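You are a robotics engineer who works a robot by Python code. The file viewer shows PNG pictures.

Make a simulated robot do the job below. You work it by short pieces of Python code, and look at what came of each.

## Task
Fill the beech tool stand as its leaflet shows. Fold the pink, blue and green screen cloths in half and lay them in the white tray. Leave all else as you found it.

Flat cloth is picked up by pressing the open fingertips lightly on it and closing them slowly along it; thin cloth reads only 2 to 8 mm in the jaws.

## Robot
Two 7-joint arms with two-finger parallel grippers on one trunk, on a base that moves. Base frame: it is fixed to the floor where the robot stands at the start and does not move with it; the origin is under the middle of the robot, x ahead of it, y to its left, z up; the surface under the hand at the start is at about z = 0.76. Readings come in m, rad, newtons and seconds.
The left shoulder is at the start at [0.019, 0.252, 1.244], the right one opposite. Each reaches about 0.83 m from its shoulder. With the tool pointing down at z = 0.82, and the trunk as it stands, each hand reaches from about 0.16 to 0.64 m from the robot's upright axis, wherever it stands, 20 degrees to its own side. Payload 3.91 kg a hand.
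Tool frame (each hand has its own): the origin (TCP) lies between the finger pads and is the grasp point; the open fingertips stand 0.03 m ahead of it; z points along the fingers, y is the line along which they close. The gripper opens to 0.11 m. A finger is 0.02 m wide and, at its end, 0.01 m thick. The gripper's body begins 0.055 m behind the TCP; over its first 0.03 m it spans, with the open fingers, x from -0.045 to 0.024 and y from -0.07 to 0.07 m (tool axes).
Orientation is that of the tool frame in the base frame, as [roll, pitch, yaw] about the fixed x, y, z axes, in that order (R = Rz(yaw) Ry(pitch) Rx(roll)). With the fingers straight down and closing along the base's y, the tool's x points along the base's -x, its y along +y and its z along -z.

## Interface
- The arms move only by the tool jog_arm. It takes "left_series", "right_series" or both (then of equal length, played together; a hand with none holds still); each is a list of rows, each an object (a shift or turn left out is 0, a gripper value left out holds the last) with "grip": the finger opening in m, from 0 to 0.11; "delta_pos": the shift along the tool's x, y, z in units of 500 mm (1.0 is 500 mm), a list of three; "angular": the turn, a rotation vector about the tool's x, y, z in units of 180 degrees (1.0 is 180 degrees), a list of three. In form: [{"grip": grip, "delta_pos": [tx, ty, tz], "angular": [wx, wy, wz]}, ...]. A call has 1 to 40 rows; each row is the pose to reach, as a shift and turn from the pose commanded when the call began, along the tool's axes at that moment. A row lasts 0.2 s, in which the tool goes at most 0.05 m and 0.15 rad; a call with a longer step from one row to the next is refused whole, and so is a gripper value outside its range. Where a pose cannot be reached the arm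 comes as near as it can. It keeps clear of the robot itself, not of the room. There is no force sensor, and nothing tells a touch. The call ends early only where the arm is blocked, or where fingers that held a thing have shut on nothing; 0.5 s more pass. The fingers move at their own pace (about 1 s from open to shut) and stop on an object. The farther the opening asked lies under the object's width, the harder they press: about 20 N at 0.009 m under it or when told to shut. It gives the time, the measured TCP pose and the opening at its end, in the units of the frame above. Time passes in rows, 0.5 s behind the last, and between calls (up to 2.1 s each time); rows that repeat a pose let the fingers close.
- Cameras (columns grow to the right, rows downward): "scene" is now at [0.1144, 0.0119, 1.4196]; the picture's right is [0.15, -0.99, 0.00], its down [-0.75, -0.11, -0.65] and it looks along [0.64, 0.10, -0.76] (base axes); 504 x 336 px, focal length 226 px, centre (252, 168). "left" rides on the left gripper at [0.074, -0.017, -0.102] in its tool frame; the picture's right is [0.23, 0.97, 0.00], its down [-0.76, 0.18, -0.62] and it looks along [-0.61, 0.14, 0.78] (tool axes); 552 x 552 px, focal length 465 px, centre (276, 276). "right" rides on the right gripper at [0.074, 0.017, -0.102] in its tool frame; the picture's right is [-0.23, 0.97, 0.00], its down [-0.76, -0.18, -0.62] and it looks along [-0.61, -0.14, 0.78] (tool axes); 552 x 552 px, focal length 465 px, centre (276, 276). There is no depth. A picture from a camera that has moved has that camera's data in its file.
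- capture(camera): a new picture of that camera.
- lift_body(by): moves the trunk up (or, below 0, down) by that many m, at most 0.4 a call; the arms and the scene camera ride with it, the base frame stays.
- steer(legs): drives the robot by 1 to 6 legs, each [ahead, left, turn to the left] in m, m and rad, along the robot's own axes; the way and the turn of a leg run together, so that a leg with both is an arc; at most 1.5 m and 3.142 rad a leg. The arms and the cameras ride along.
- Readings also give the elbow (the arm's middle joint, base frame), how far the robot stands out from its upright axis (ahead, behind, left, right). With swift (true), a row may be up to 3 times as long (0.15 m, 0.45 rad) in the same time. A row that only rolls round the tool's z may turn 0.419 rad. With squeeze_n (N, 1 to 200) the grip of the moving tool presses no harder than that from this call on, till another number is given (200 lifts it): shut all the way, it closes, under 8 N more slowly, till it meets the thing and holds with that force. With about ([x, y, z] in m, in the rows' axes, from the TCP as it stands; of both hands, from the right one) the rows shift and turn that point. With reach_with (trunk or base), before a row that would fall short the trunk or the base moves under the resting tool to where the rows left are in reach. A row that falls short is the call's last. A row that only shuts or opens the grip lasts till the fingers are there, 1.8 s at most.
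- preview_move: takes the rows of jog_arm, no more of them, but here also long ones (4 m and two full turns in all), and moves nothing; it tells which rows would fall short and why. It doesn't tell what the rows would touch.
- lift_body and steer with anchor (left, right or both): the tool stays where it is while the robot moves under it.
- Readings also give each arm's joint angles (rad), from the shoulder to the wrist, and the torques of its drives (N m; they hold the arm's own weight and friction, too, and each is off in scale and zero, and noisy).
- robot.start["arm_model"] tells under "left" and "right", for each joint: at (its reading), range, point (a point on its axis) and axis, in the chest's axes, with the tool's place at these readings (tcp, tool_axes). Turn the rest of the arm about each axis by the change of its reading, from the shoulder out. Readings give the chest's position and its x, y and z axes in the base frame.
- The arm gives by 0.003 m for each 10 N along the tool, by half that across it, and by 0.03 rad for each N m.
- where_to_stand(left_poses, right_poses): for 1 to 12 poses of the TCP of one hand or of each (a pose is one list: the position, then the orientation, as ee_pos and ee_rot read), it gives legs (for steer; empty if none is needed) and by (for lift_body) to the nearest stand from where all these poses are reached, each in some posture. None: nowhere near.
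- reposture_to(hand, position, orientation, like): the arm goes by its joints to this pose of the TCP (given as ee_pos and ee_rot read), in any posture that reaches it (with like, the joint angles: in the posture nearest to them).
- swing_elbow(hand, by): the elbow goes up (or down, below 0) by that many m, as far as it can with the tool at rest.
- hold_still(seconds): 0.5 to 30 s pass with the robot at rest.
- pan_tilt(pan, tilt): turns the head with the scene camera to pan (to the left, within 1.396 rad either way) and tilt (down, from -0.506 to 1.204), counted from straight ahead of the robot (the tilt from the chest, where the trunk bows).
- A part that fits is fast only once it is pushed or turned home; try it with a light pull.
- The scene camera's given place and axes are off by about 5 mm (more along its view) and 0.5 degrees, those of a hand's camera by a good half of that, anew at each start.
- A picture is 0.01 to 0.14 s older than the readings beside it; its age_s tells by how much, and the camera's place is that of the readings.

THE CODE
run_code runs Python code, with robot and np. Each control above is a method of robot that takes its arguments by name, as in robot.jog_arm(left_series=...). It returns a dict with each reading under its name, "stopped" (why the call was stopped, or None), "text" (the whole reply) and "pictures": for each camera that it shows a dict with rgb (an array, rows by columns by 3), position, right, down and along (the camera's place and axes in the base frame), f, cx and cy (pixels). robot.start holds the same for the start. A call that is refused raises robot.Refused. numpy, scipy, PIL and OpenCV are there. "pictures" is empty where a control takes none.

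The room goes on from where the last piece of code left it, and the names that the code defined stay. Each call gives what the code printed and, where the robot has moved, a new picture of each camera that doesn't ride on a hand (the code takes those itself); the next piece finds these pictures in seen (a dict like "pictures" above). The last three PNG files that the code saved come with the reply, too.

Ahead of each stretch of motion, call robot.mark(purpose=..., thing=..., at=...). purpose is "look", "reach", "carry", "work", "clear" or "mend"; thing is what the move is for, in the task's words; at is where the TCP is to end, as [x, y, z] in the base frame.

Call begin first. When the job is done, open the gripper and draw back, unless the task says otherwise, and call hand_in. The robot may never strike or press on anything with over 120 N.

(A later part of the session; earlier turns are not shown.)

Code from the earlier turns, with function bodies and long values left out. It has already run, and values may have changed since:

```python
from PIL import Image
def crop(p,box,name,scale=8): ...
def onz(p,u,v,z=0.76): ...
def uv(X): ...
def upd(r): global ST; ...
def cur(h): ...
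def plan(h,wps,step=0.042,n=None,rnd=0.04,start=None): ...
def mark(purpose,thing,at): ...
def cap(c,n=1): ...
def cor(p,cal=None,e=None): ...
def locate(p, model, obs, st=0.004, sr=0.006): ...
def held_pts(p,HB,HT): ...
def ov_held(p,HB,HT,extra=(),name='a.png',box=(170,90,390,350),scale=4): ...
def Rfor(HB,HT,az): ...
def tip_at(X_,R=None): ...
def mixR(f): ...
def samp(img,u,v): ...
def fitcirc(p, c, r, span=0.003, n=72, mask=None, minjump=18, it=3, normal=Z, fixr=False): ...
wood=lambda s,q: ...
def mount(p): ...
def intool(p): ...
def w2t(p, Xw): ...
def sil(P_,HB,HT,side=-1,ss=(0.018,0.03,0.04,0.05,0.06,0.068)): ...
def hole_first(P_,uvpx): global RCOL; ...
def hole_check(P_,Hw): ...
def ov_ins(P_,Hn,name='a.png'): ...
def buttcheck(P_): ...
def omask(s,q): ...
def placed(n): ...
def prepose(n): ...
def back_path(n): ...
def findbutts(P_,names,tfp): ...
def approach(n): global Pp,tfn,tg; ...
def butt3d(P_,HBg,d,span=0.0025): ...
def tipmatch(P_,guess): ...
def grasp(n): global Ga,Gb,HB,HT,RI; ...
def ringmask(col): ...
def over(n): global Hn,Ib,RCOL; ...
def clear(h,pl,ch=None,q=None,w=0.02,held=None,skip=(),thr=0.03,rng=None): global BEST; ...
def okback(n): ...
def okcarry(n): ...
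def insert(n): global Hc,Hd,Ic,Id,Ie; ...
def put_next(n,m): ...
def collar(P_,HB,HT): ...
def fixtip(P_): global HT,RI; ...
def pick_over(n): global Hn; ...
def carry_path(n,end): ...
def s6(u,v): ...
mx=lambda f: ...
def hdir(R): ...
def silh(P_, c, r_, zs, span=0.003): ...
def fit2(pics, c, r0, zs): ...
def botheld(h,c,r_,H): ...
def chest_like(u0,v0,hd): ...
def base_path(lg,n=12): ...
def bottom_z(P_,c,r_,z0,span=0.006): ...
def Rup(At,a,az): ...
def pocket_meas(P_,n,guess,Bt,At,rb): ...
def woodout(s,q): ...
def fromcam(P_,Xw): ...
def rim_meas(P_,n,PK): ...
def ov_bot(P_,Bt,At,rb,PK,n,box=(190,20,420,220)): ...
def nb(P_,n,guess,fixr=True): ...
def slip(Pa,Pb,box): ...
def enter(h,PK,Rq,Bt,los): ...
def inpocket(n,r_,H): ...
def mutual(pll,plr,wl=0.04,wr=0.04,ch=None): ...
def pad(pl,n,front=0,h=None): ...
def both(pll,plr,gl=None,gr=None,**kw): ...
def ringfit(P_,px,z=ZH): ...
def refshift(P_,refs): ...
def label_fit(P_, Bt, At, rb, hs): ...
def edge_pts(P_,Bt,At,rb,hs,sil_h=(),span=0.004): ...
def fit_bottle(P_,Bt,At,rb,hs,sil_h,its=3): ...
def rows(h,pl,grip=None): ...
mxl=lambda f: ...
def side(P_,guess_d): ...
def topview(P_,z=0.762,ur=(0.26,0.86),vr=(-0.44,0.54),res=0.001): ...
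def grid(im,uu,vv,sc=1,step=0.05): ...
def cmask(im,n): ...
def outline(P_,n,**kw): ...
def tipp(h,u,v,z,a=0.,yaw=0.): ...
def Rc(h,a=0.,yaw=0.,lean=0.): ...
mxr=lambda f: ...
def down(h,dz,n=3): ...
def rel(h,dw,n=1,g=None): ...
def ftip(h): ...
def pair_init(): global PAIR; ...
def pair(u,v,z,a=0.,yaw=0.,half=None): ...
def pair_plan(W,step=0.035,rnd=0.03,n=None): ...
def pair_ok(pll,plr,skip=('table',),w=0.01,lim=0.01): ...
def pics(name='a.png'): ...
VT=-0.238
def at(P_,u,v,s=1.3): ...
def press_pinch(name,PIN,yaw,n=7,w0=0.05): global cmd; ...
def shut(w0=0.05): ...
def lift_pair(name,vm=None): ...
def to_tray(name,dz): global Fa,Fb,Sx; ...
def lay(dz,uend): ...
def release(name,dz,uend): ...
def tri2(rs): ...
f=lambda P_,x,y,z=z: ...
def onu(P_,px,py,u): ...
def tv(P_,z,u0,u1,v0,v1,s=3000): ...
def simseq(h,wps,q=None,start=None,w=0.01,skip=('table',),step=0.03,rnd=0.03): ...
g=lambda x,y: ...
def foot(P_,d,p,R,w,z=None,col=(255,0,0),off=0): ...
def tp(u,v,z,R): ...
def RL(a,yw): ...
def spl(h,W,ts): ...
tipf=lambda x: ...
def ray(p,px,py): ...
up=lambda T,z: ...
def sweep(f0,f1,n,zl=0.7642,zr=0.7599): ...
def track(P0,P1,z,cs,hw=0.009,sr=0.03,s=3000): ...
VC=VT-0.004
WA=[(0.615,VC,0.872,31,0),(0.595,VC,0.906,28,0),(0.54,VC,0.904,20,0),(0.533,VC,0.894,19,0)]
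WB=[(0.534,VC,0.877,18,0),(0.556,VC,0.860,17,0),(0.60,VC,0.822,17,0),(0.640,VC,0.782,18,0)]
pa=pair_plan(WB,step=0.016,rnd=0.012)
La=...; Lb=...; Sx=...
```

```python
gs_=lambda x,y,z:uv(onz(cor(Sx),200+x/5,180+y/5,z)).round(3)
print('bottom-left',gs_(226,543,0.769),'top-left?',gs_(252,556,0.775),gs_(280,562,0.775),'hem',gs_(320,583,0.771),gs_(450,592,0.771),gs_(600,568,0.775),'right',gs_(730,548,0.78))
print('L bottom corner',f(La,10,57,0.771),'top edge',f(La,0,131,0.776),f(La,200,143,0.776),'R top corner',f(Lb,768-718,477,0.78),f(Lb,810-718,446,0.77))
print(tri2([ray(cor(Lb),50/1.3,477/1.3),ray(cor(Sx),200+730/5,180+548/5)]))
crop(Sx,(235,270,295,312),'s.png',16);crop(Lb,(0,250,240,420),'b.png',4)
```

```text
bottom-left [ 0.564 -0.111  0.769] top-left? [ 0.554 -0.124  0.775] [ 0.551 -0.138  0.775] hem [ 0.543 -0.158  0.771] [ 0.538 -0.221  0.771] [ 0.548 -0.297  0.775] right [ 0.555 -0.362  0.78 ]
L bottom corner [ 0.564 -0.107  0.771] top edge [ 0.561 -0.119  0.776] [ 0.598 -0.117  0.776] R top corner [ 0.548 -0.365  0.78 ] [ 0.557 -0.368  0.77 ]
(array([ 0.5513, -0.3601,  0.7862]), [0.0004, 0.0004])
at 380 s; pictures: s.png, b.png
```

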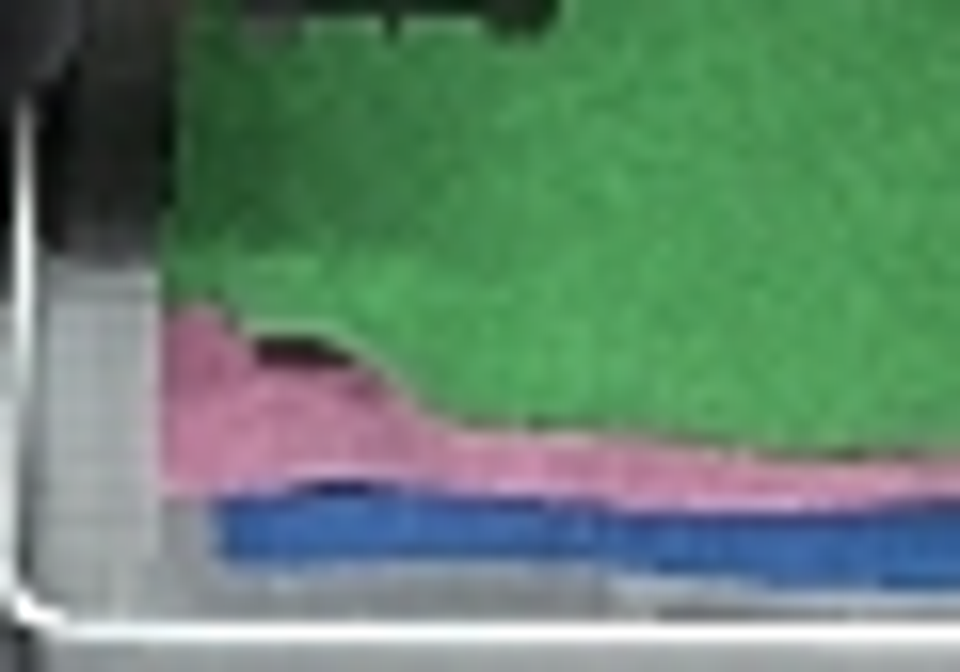

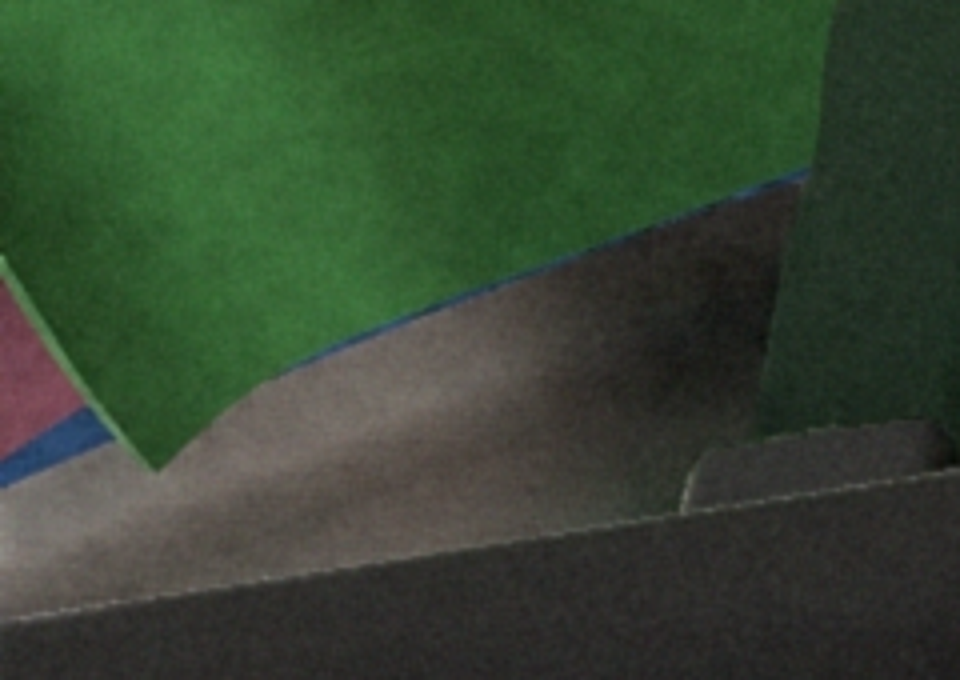

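```python
pa=pair_plan([(0.654,VC,0.781,22,0)],n=3)
if pair_ok(pa[0],pa[1],skip=('table','tray')):
    both(*pa);La=cap('left',1);Lb=cap('right',1);pics()
    Sx=cap('scene',1);crop(Sx,(200,180,400,330),'s.png',5)
```

```text
left rows 3 ikerr 0.0 margin [1.44 0.44 1.33 1.12 2.17 0.55 2.46] {}
right rows 3 ikerr 0.0 margin [0.88 0.95 0.41 0.99 0.96 1.15 2.57] {}
arm to arm 0.042
every row is in reach
left uvz [ 0.6427 -0.1444  0.8119] z [ 0.375 -0.001 -0.927] w 0.0032 elb [0.389 0.106 0.988] q [1.52, 0.035, -1.239, 1.161, 0.653, -1.422, -0.529]
right uvz [ 0.6429 -0.3403  0.8072] z [ 0.378  0.001 -0.926] w 0.0024 elb [ 0.391 -0.534  1.142] q [2.082, 0.55, -2.154, 1.524, -1.913, 0.829, -0.368]
at 381 s; pictures: scene, a.png, s.png
```

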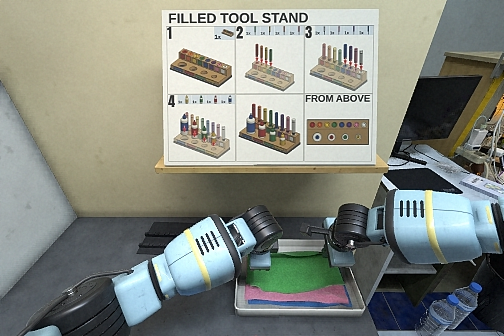

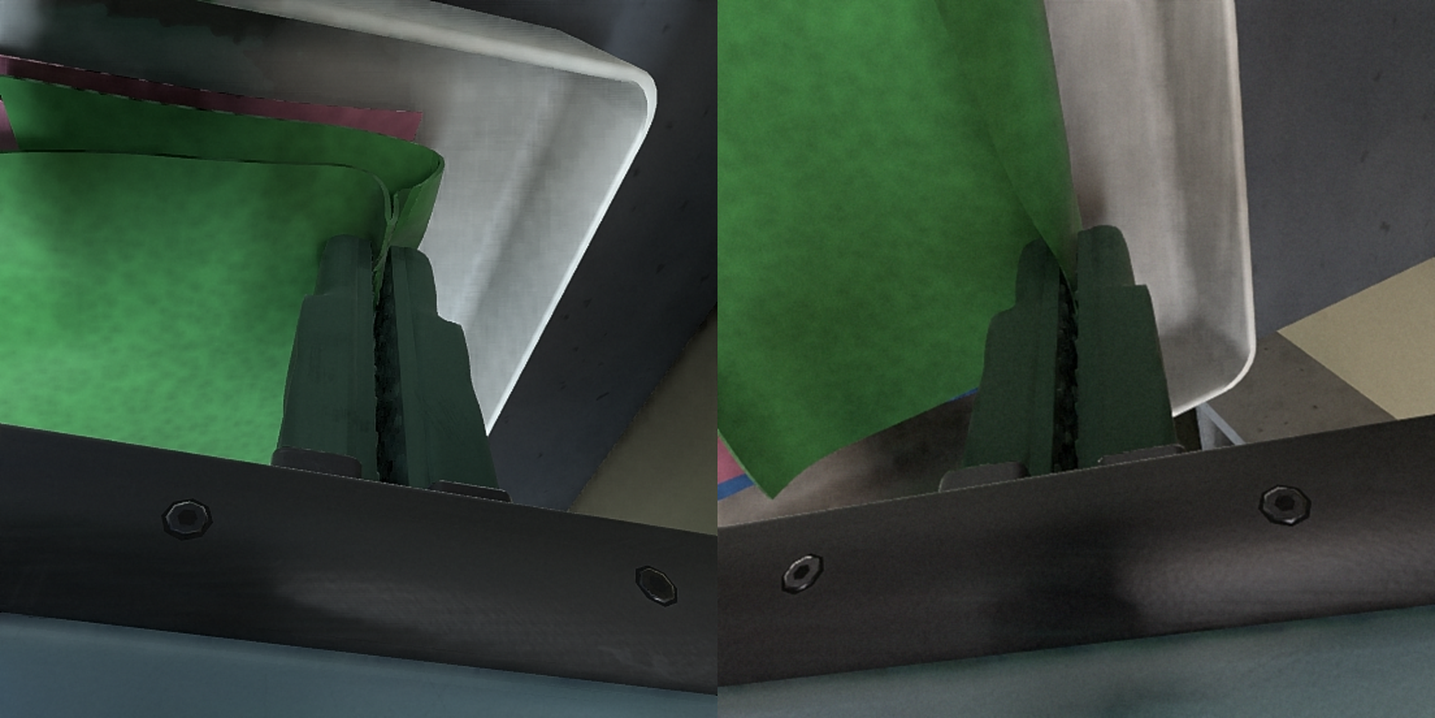

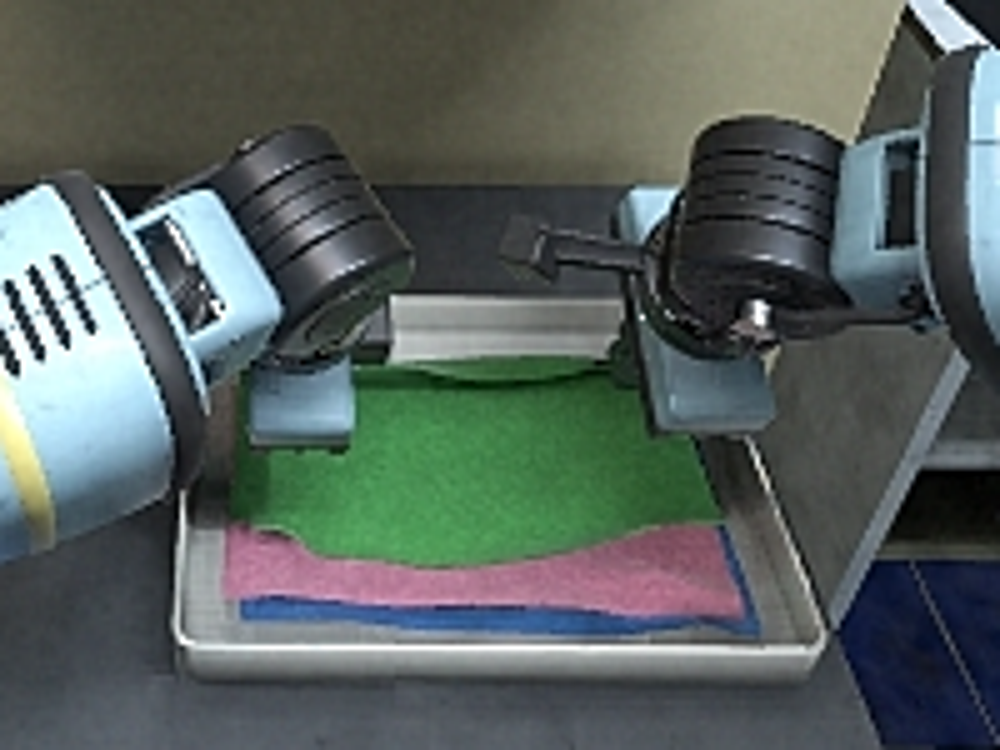

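```python
pa=pair_plan([(0.663,VC,0.785,25,0),(0.668,VC,0.80,28,0),(0.655,VC,0.83,31,0),(0.585,VC,0.875,27,0)],step=0.02,rnd=0.012)
if pair_ok(pa[0],pa[1],skip=('table','tray'),w=0.016):
    mark('clear','green cloth',pa[1][-1][0])
    r=upd(robot.jog_arm(left_series=[{'grip':0.016}],right_series=[{'grip':0.016}]));print(r['stopped'])
    both(*pa);La=cap('left',1);Lb=cap('right',1);pics()
    Sx=cap('scene',1);crop(Sx,(200,180,400,330),'s.png',5)
```

```text
left rows 10 ikerr 0.0 margin [1.41 0.44 1.31 0.86 2.22 0.27 2.48] {}
right rows 10 ikerr 0.0 margin [0.67 0.95 0.41 0.53 0.73 0.99 2.66] {}
arm to arm 0.042
every row is in reach
None
left uvz [ 0.5709 -0.1447  0.905 ] z [ 0.459  0.    -0.889] w 0.0162 elb [0.395 0.141 0.999] q [1.553, 0.143, -1.216, 1.656, 0.634, -1.731, -0.323]
right uvz [ 0.5709 -0.3397  0.9004] z [ 0.457 -0.    -0.889] w 0.0164 elb [ 0.353 -0.585  1.202] q [2.316, 0.73, -2.166, 1.991, -2.058, 1.0, -0.126]
at 384 s; pictures: scene, a.png, s.png
```

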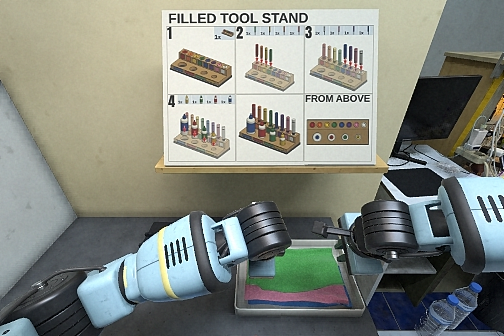

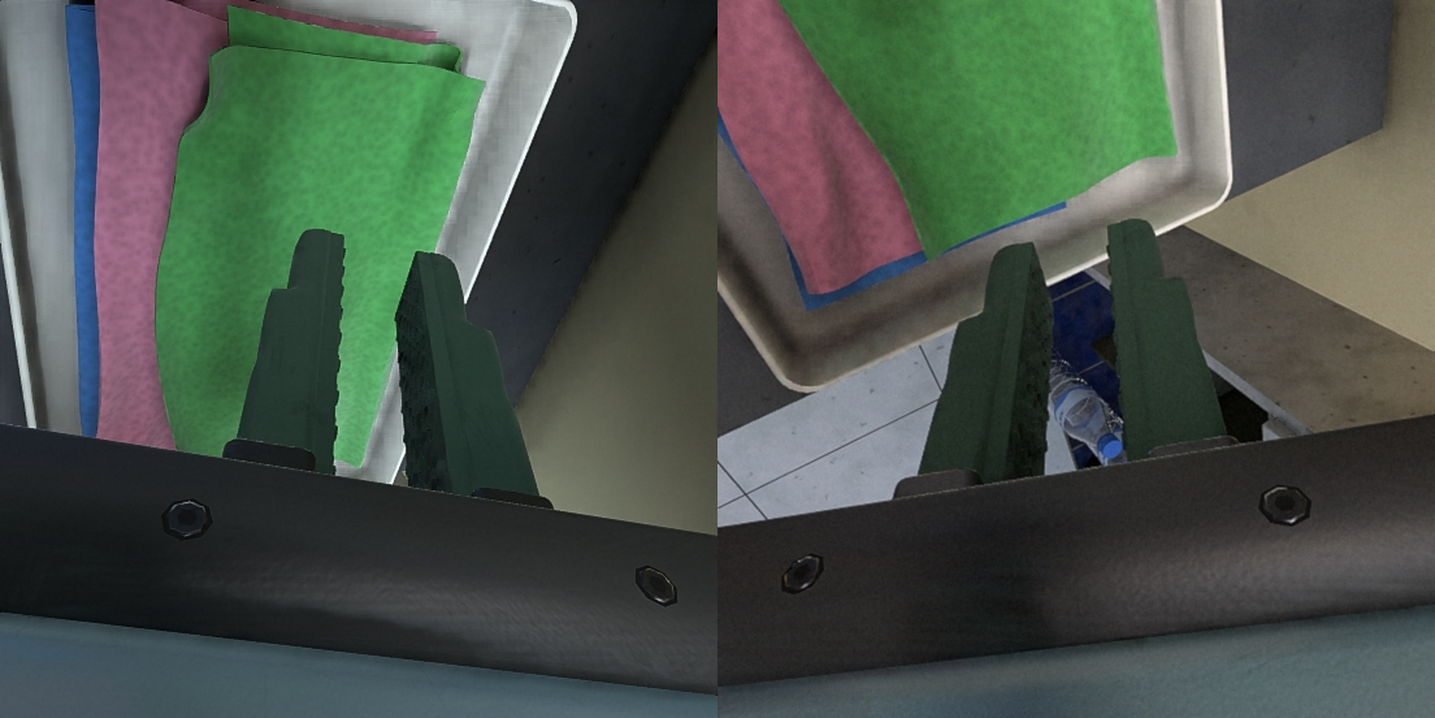

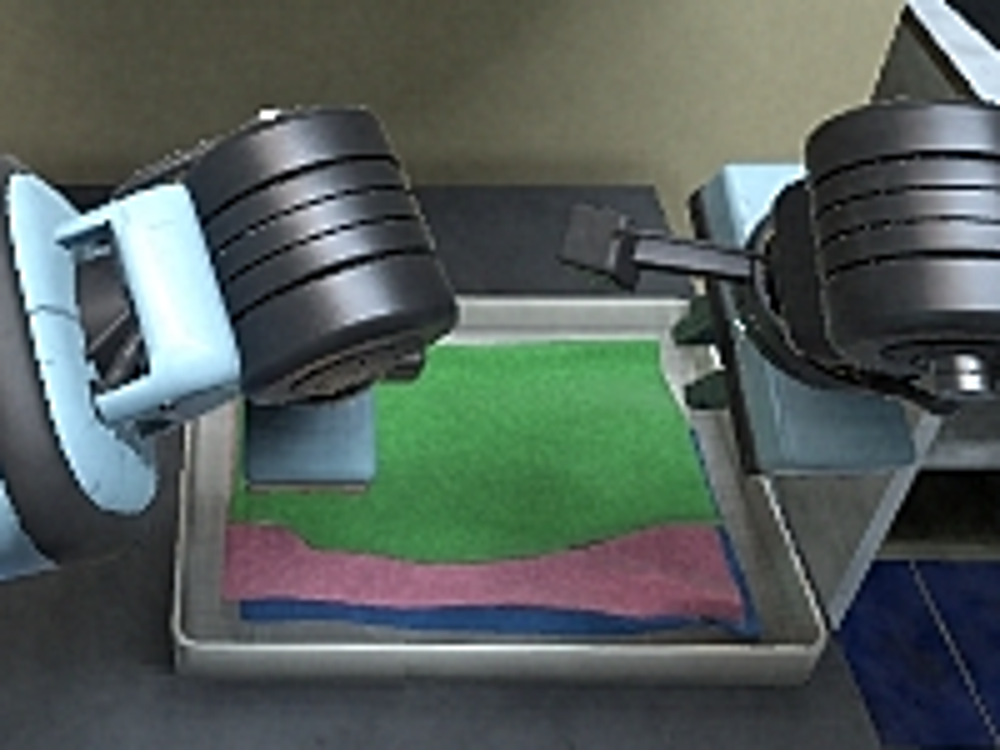

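```python
print('bottom-left',f(La,228,6,0.770),'top-left',tri2([ray(cor(La),212/1.3,55/1.3),ray(cor(Sx),200+245/5,180+522/5)]),f(La,212,55,0.78))
print('fold L',f(La,485,81,0.775),'fold R',f(Lb,1174-718,155,0.772),'top-right',tri2([ray(cor(Lb),(930-718)/1.3,262/1.3),ray(cor(Sx),200+722/5,180+522/5)]))
A_=tv(La,0.772,0.49,0.72,-0.40,-0.07);B_=tv(Lb,0.768,0.49,0.72,-0.40,-0.07)
Image.fromarray(np.vstack([A_,B_])).save('a.png')
for wl_,wr_ in (([tipp('left',0.53,-0.10,0.91,28),tipp('left',0.46,0.04,0.96,25)],[tipp('right',0.54,-0.35,0.94,30),tipp('right',0.48,-0.38,1.0,35)]),
                ([tipp('left',0.53,-0.10,0.91,30),tipp('left',0.48,0.04,0.98,35)],[tipp('right',0.54,-0.35,0.94,33),tipp('right',0.48,-0.42,1.0,45)])):
    pll=plan('left',wl_,n=9);plr=plan('right',wr_,n=9);print(pair_ok(pll,plr,w=0.09))
```

```text
bottom-left [ 0.578 -0.108  0.77 ] top-left (array([ 0.5712, -0.1211,  0.7766]), [0.0005, 0.0005]) [ 0.571 -0.121  0.78 ]
fold L [ 0.687 -0.119  0.775] fold R [ 0.679 -0.37   0.772] top-right (array([ 0.56  , -0.3585,  0.7942]), [0.0013, 0.0013])
left rows 9 ikerr 0.0 margin [1.42 0.57 1.36 0.1  1.86 0.   2.7 ] {}
right rows 9 ikerr 0.0 margin [0.3  1.15 0.4  0.02 0.81 0.75 2.88] {}
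arm to arm 0.051
every row is in reach
True
left rows 9 ikerr 0.0 margin [1.42 0.58 1.35 0.06 2.02 0.03 2.7 ] {}
right rows 9 ikerr 0.0175 margin [0.32 1.15 0.39 0.   0.61 0.79 2.78] {}
arm to arm 0.052
right hand would fall short: row 8, 9 (row 8: joint 4 at its end (1 is at the shoulder); short by 0.018 m and 0.035 rad; the last pose is in reach with the trunk moved by 0.1 m; with reach_with the robot looks for a place from which the rows are in reach)
False
at 384 s; pictures: scene, a.png
```

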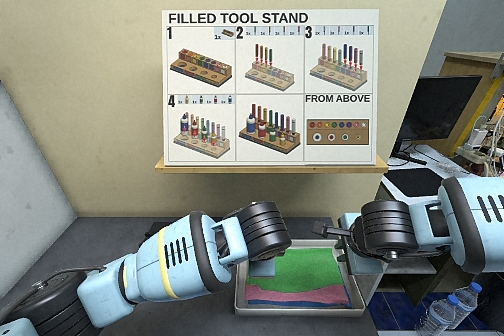

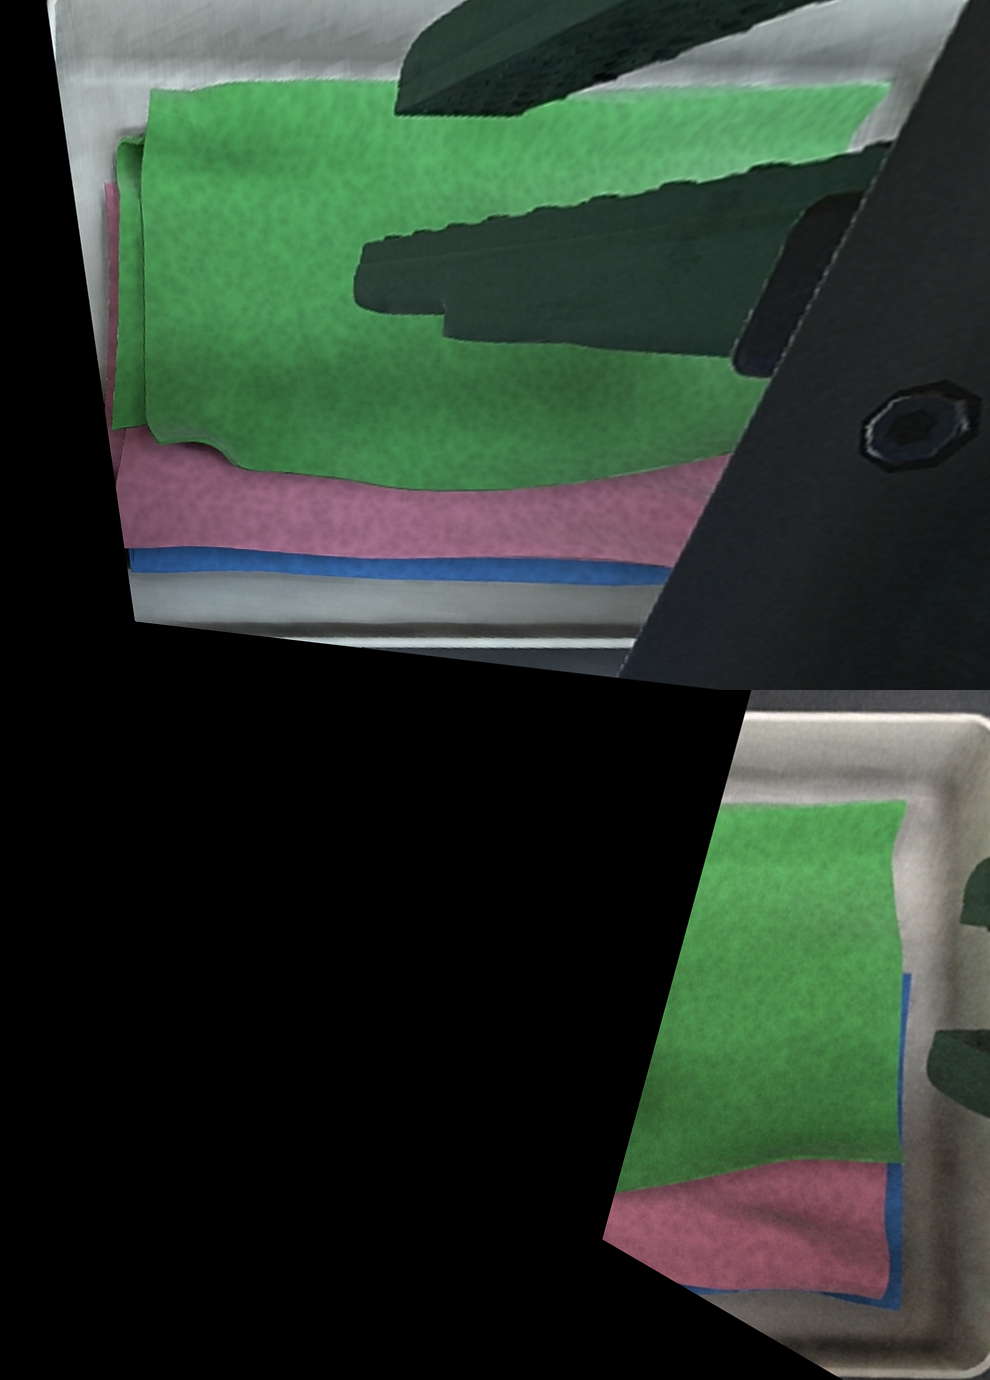

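```python
pll=plan('left',[tipp('left',0.54,-0.10,0.905,29),tipp('left',0.48,0.04,0.945,28)],n=9);plr=plan('right',[tipp('right',0.55,-0.35,0.93,28),tipp('right',0.495,-0.40,0.985,28)],n=9)
ok=pair_ok(pll,plr,w=0.09);print(ok)
if ok:
    mark('clear','green cloth',plr[-1][0]);both(pll,plr,0.09,0.09);La=cap('left',1);Lb=cap('right',1);pics()
    Sx=cap('scene',2);crop(Sx,(100,190,400,336),'s.png',4)
```

```text
left rows 9 ikerr 0.0 margin [1.42 0.58 1.35 0.13 1.98 0.07 2.7 ] {}
right rows 9 ikerr 0.0 margin [0.32 1.15 0.4  0.16 0.82 0.79 2.73] {}
arm to arm 0.052
every row is in reach
True
left uvz [0.4658 0.0396 0.972 ] z [ 0.468  0.001 -0.884] w 0.0902 elb [0.337 0.335 1.06 ] q [1.66, 0.775, -1.183, 2.379, 0.974, -1.796, -0.157]
right uvz [ 0.4809 -0.3994  1.0111] z [ 0.467 -0.002 -0.884] w 0.09 elb [ 0.247 -0.669  1.221] q [2.588, 1.11, -2.065, 2.358, -1.861, 1.251, -0.284]
at 386 s; pictures: scene, a.png, s.png
```

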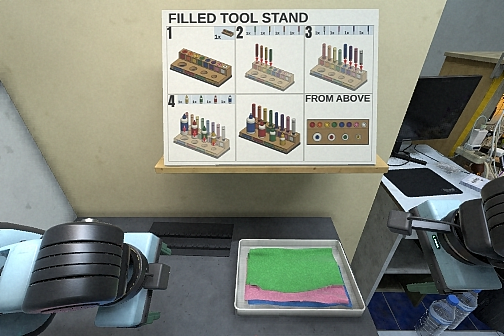

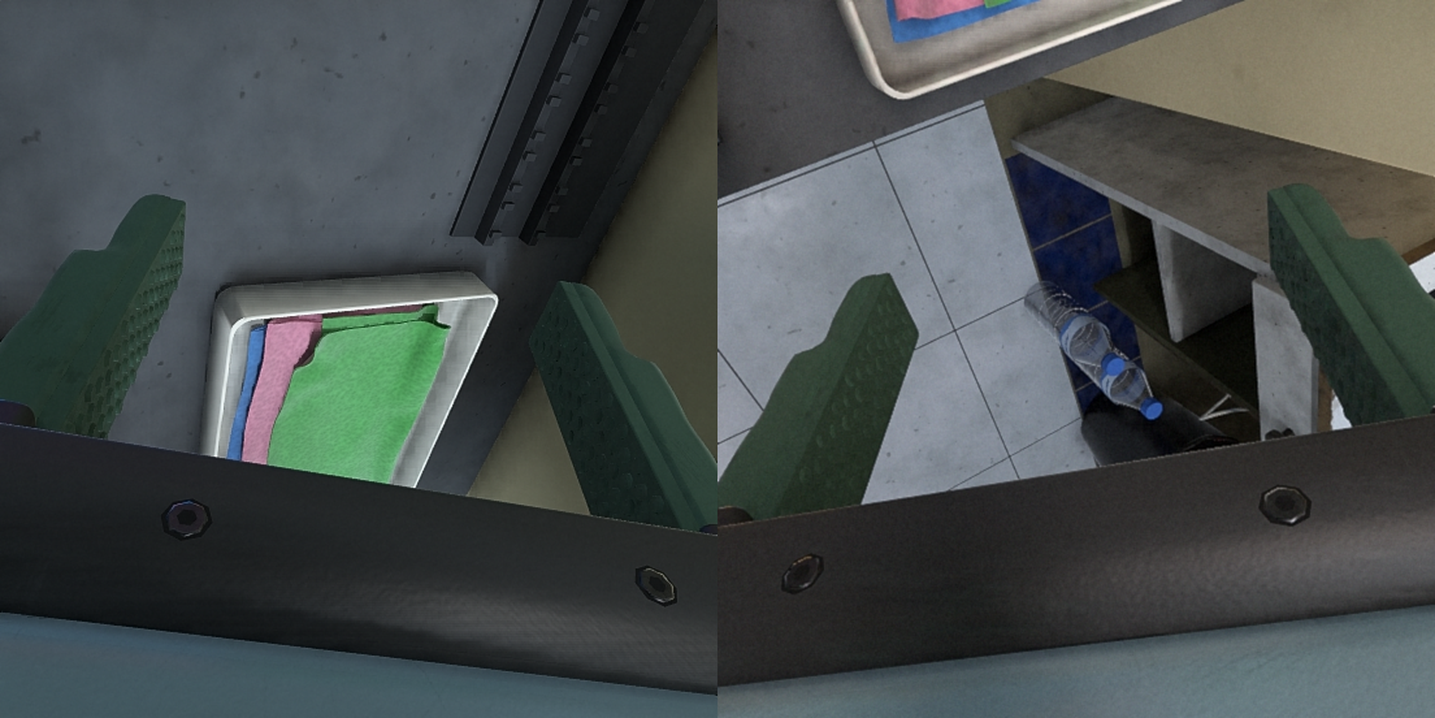

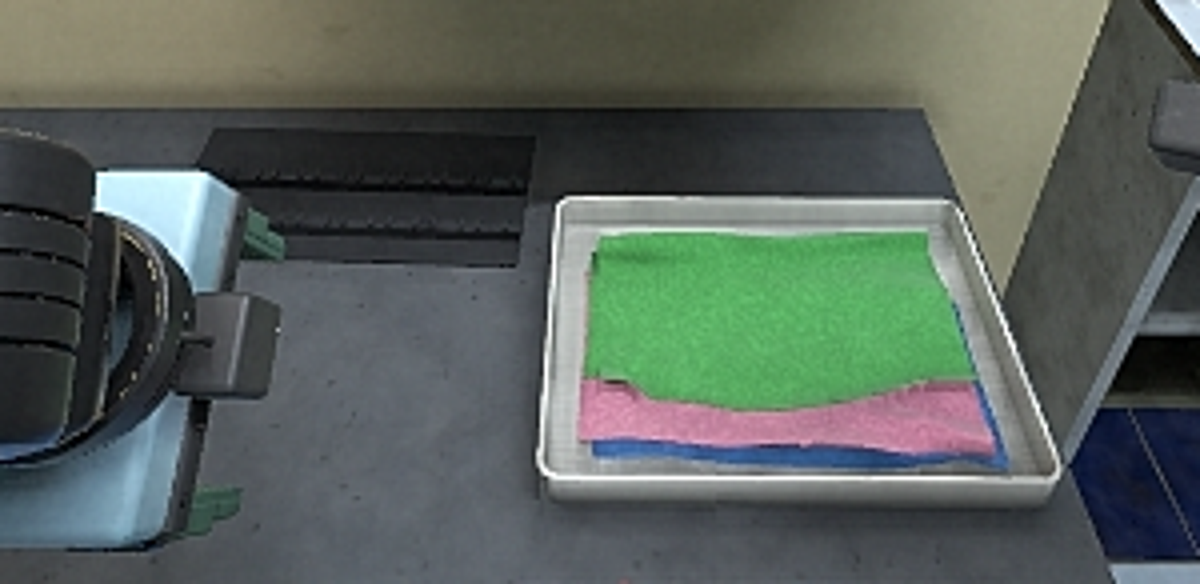

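```python
mark('look','beech tool stand',cur('right')[0]);r=upd(robot.pan_tilt(pan=0.0,tilt=0.95));print(r['stopped'])
Sx=cap('scene',3);crop(Sx,(200,110,440,336),'s.png',5)
```

```text
None
at 387 s; pictures: scene, s.png
```

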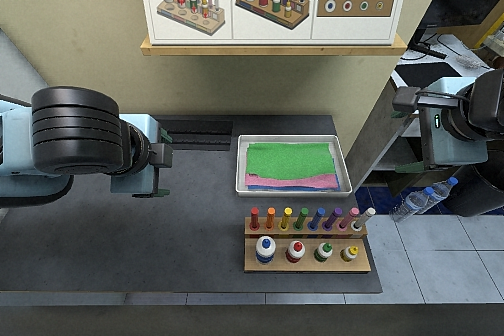

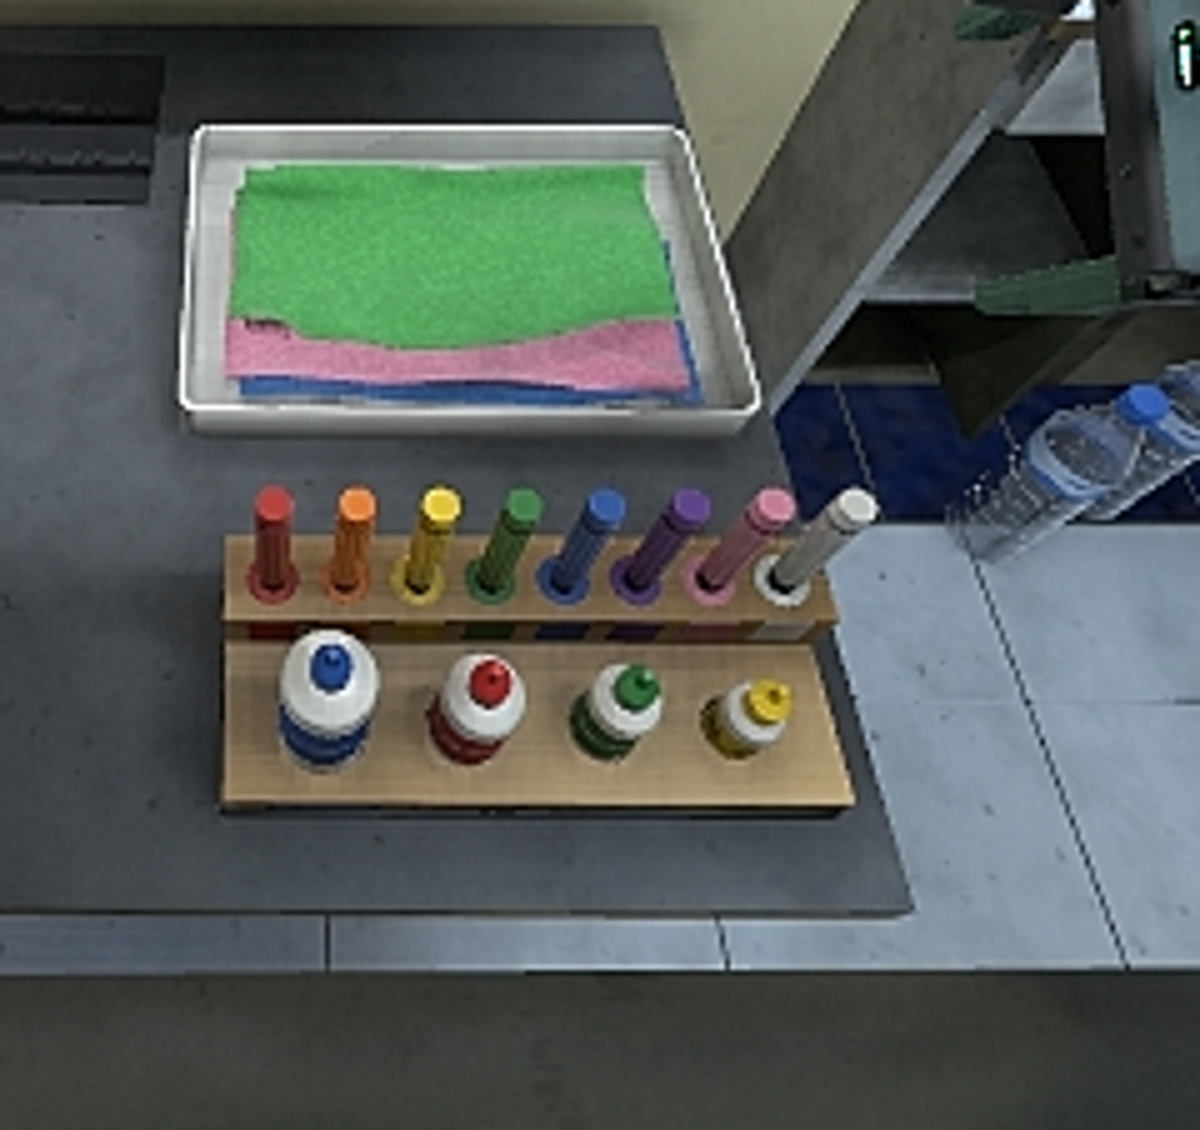

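Request:
hand_in()

```text
Handed in.
```

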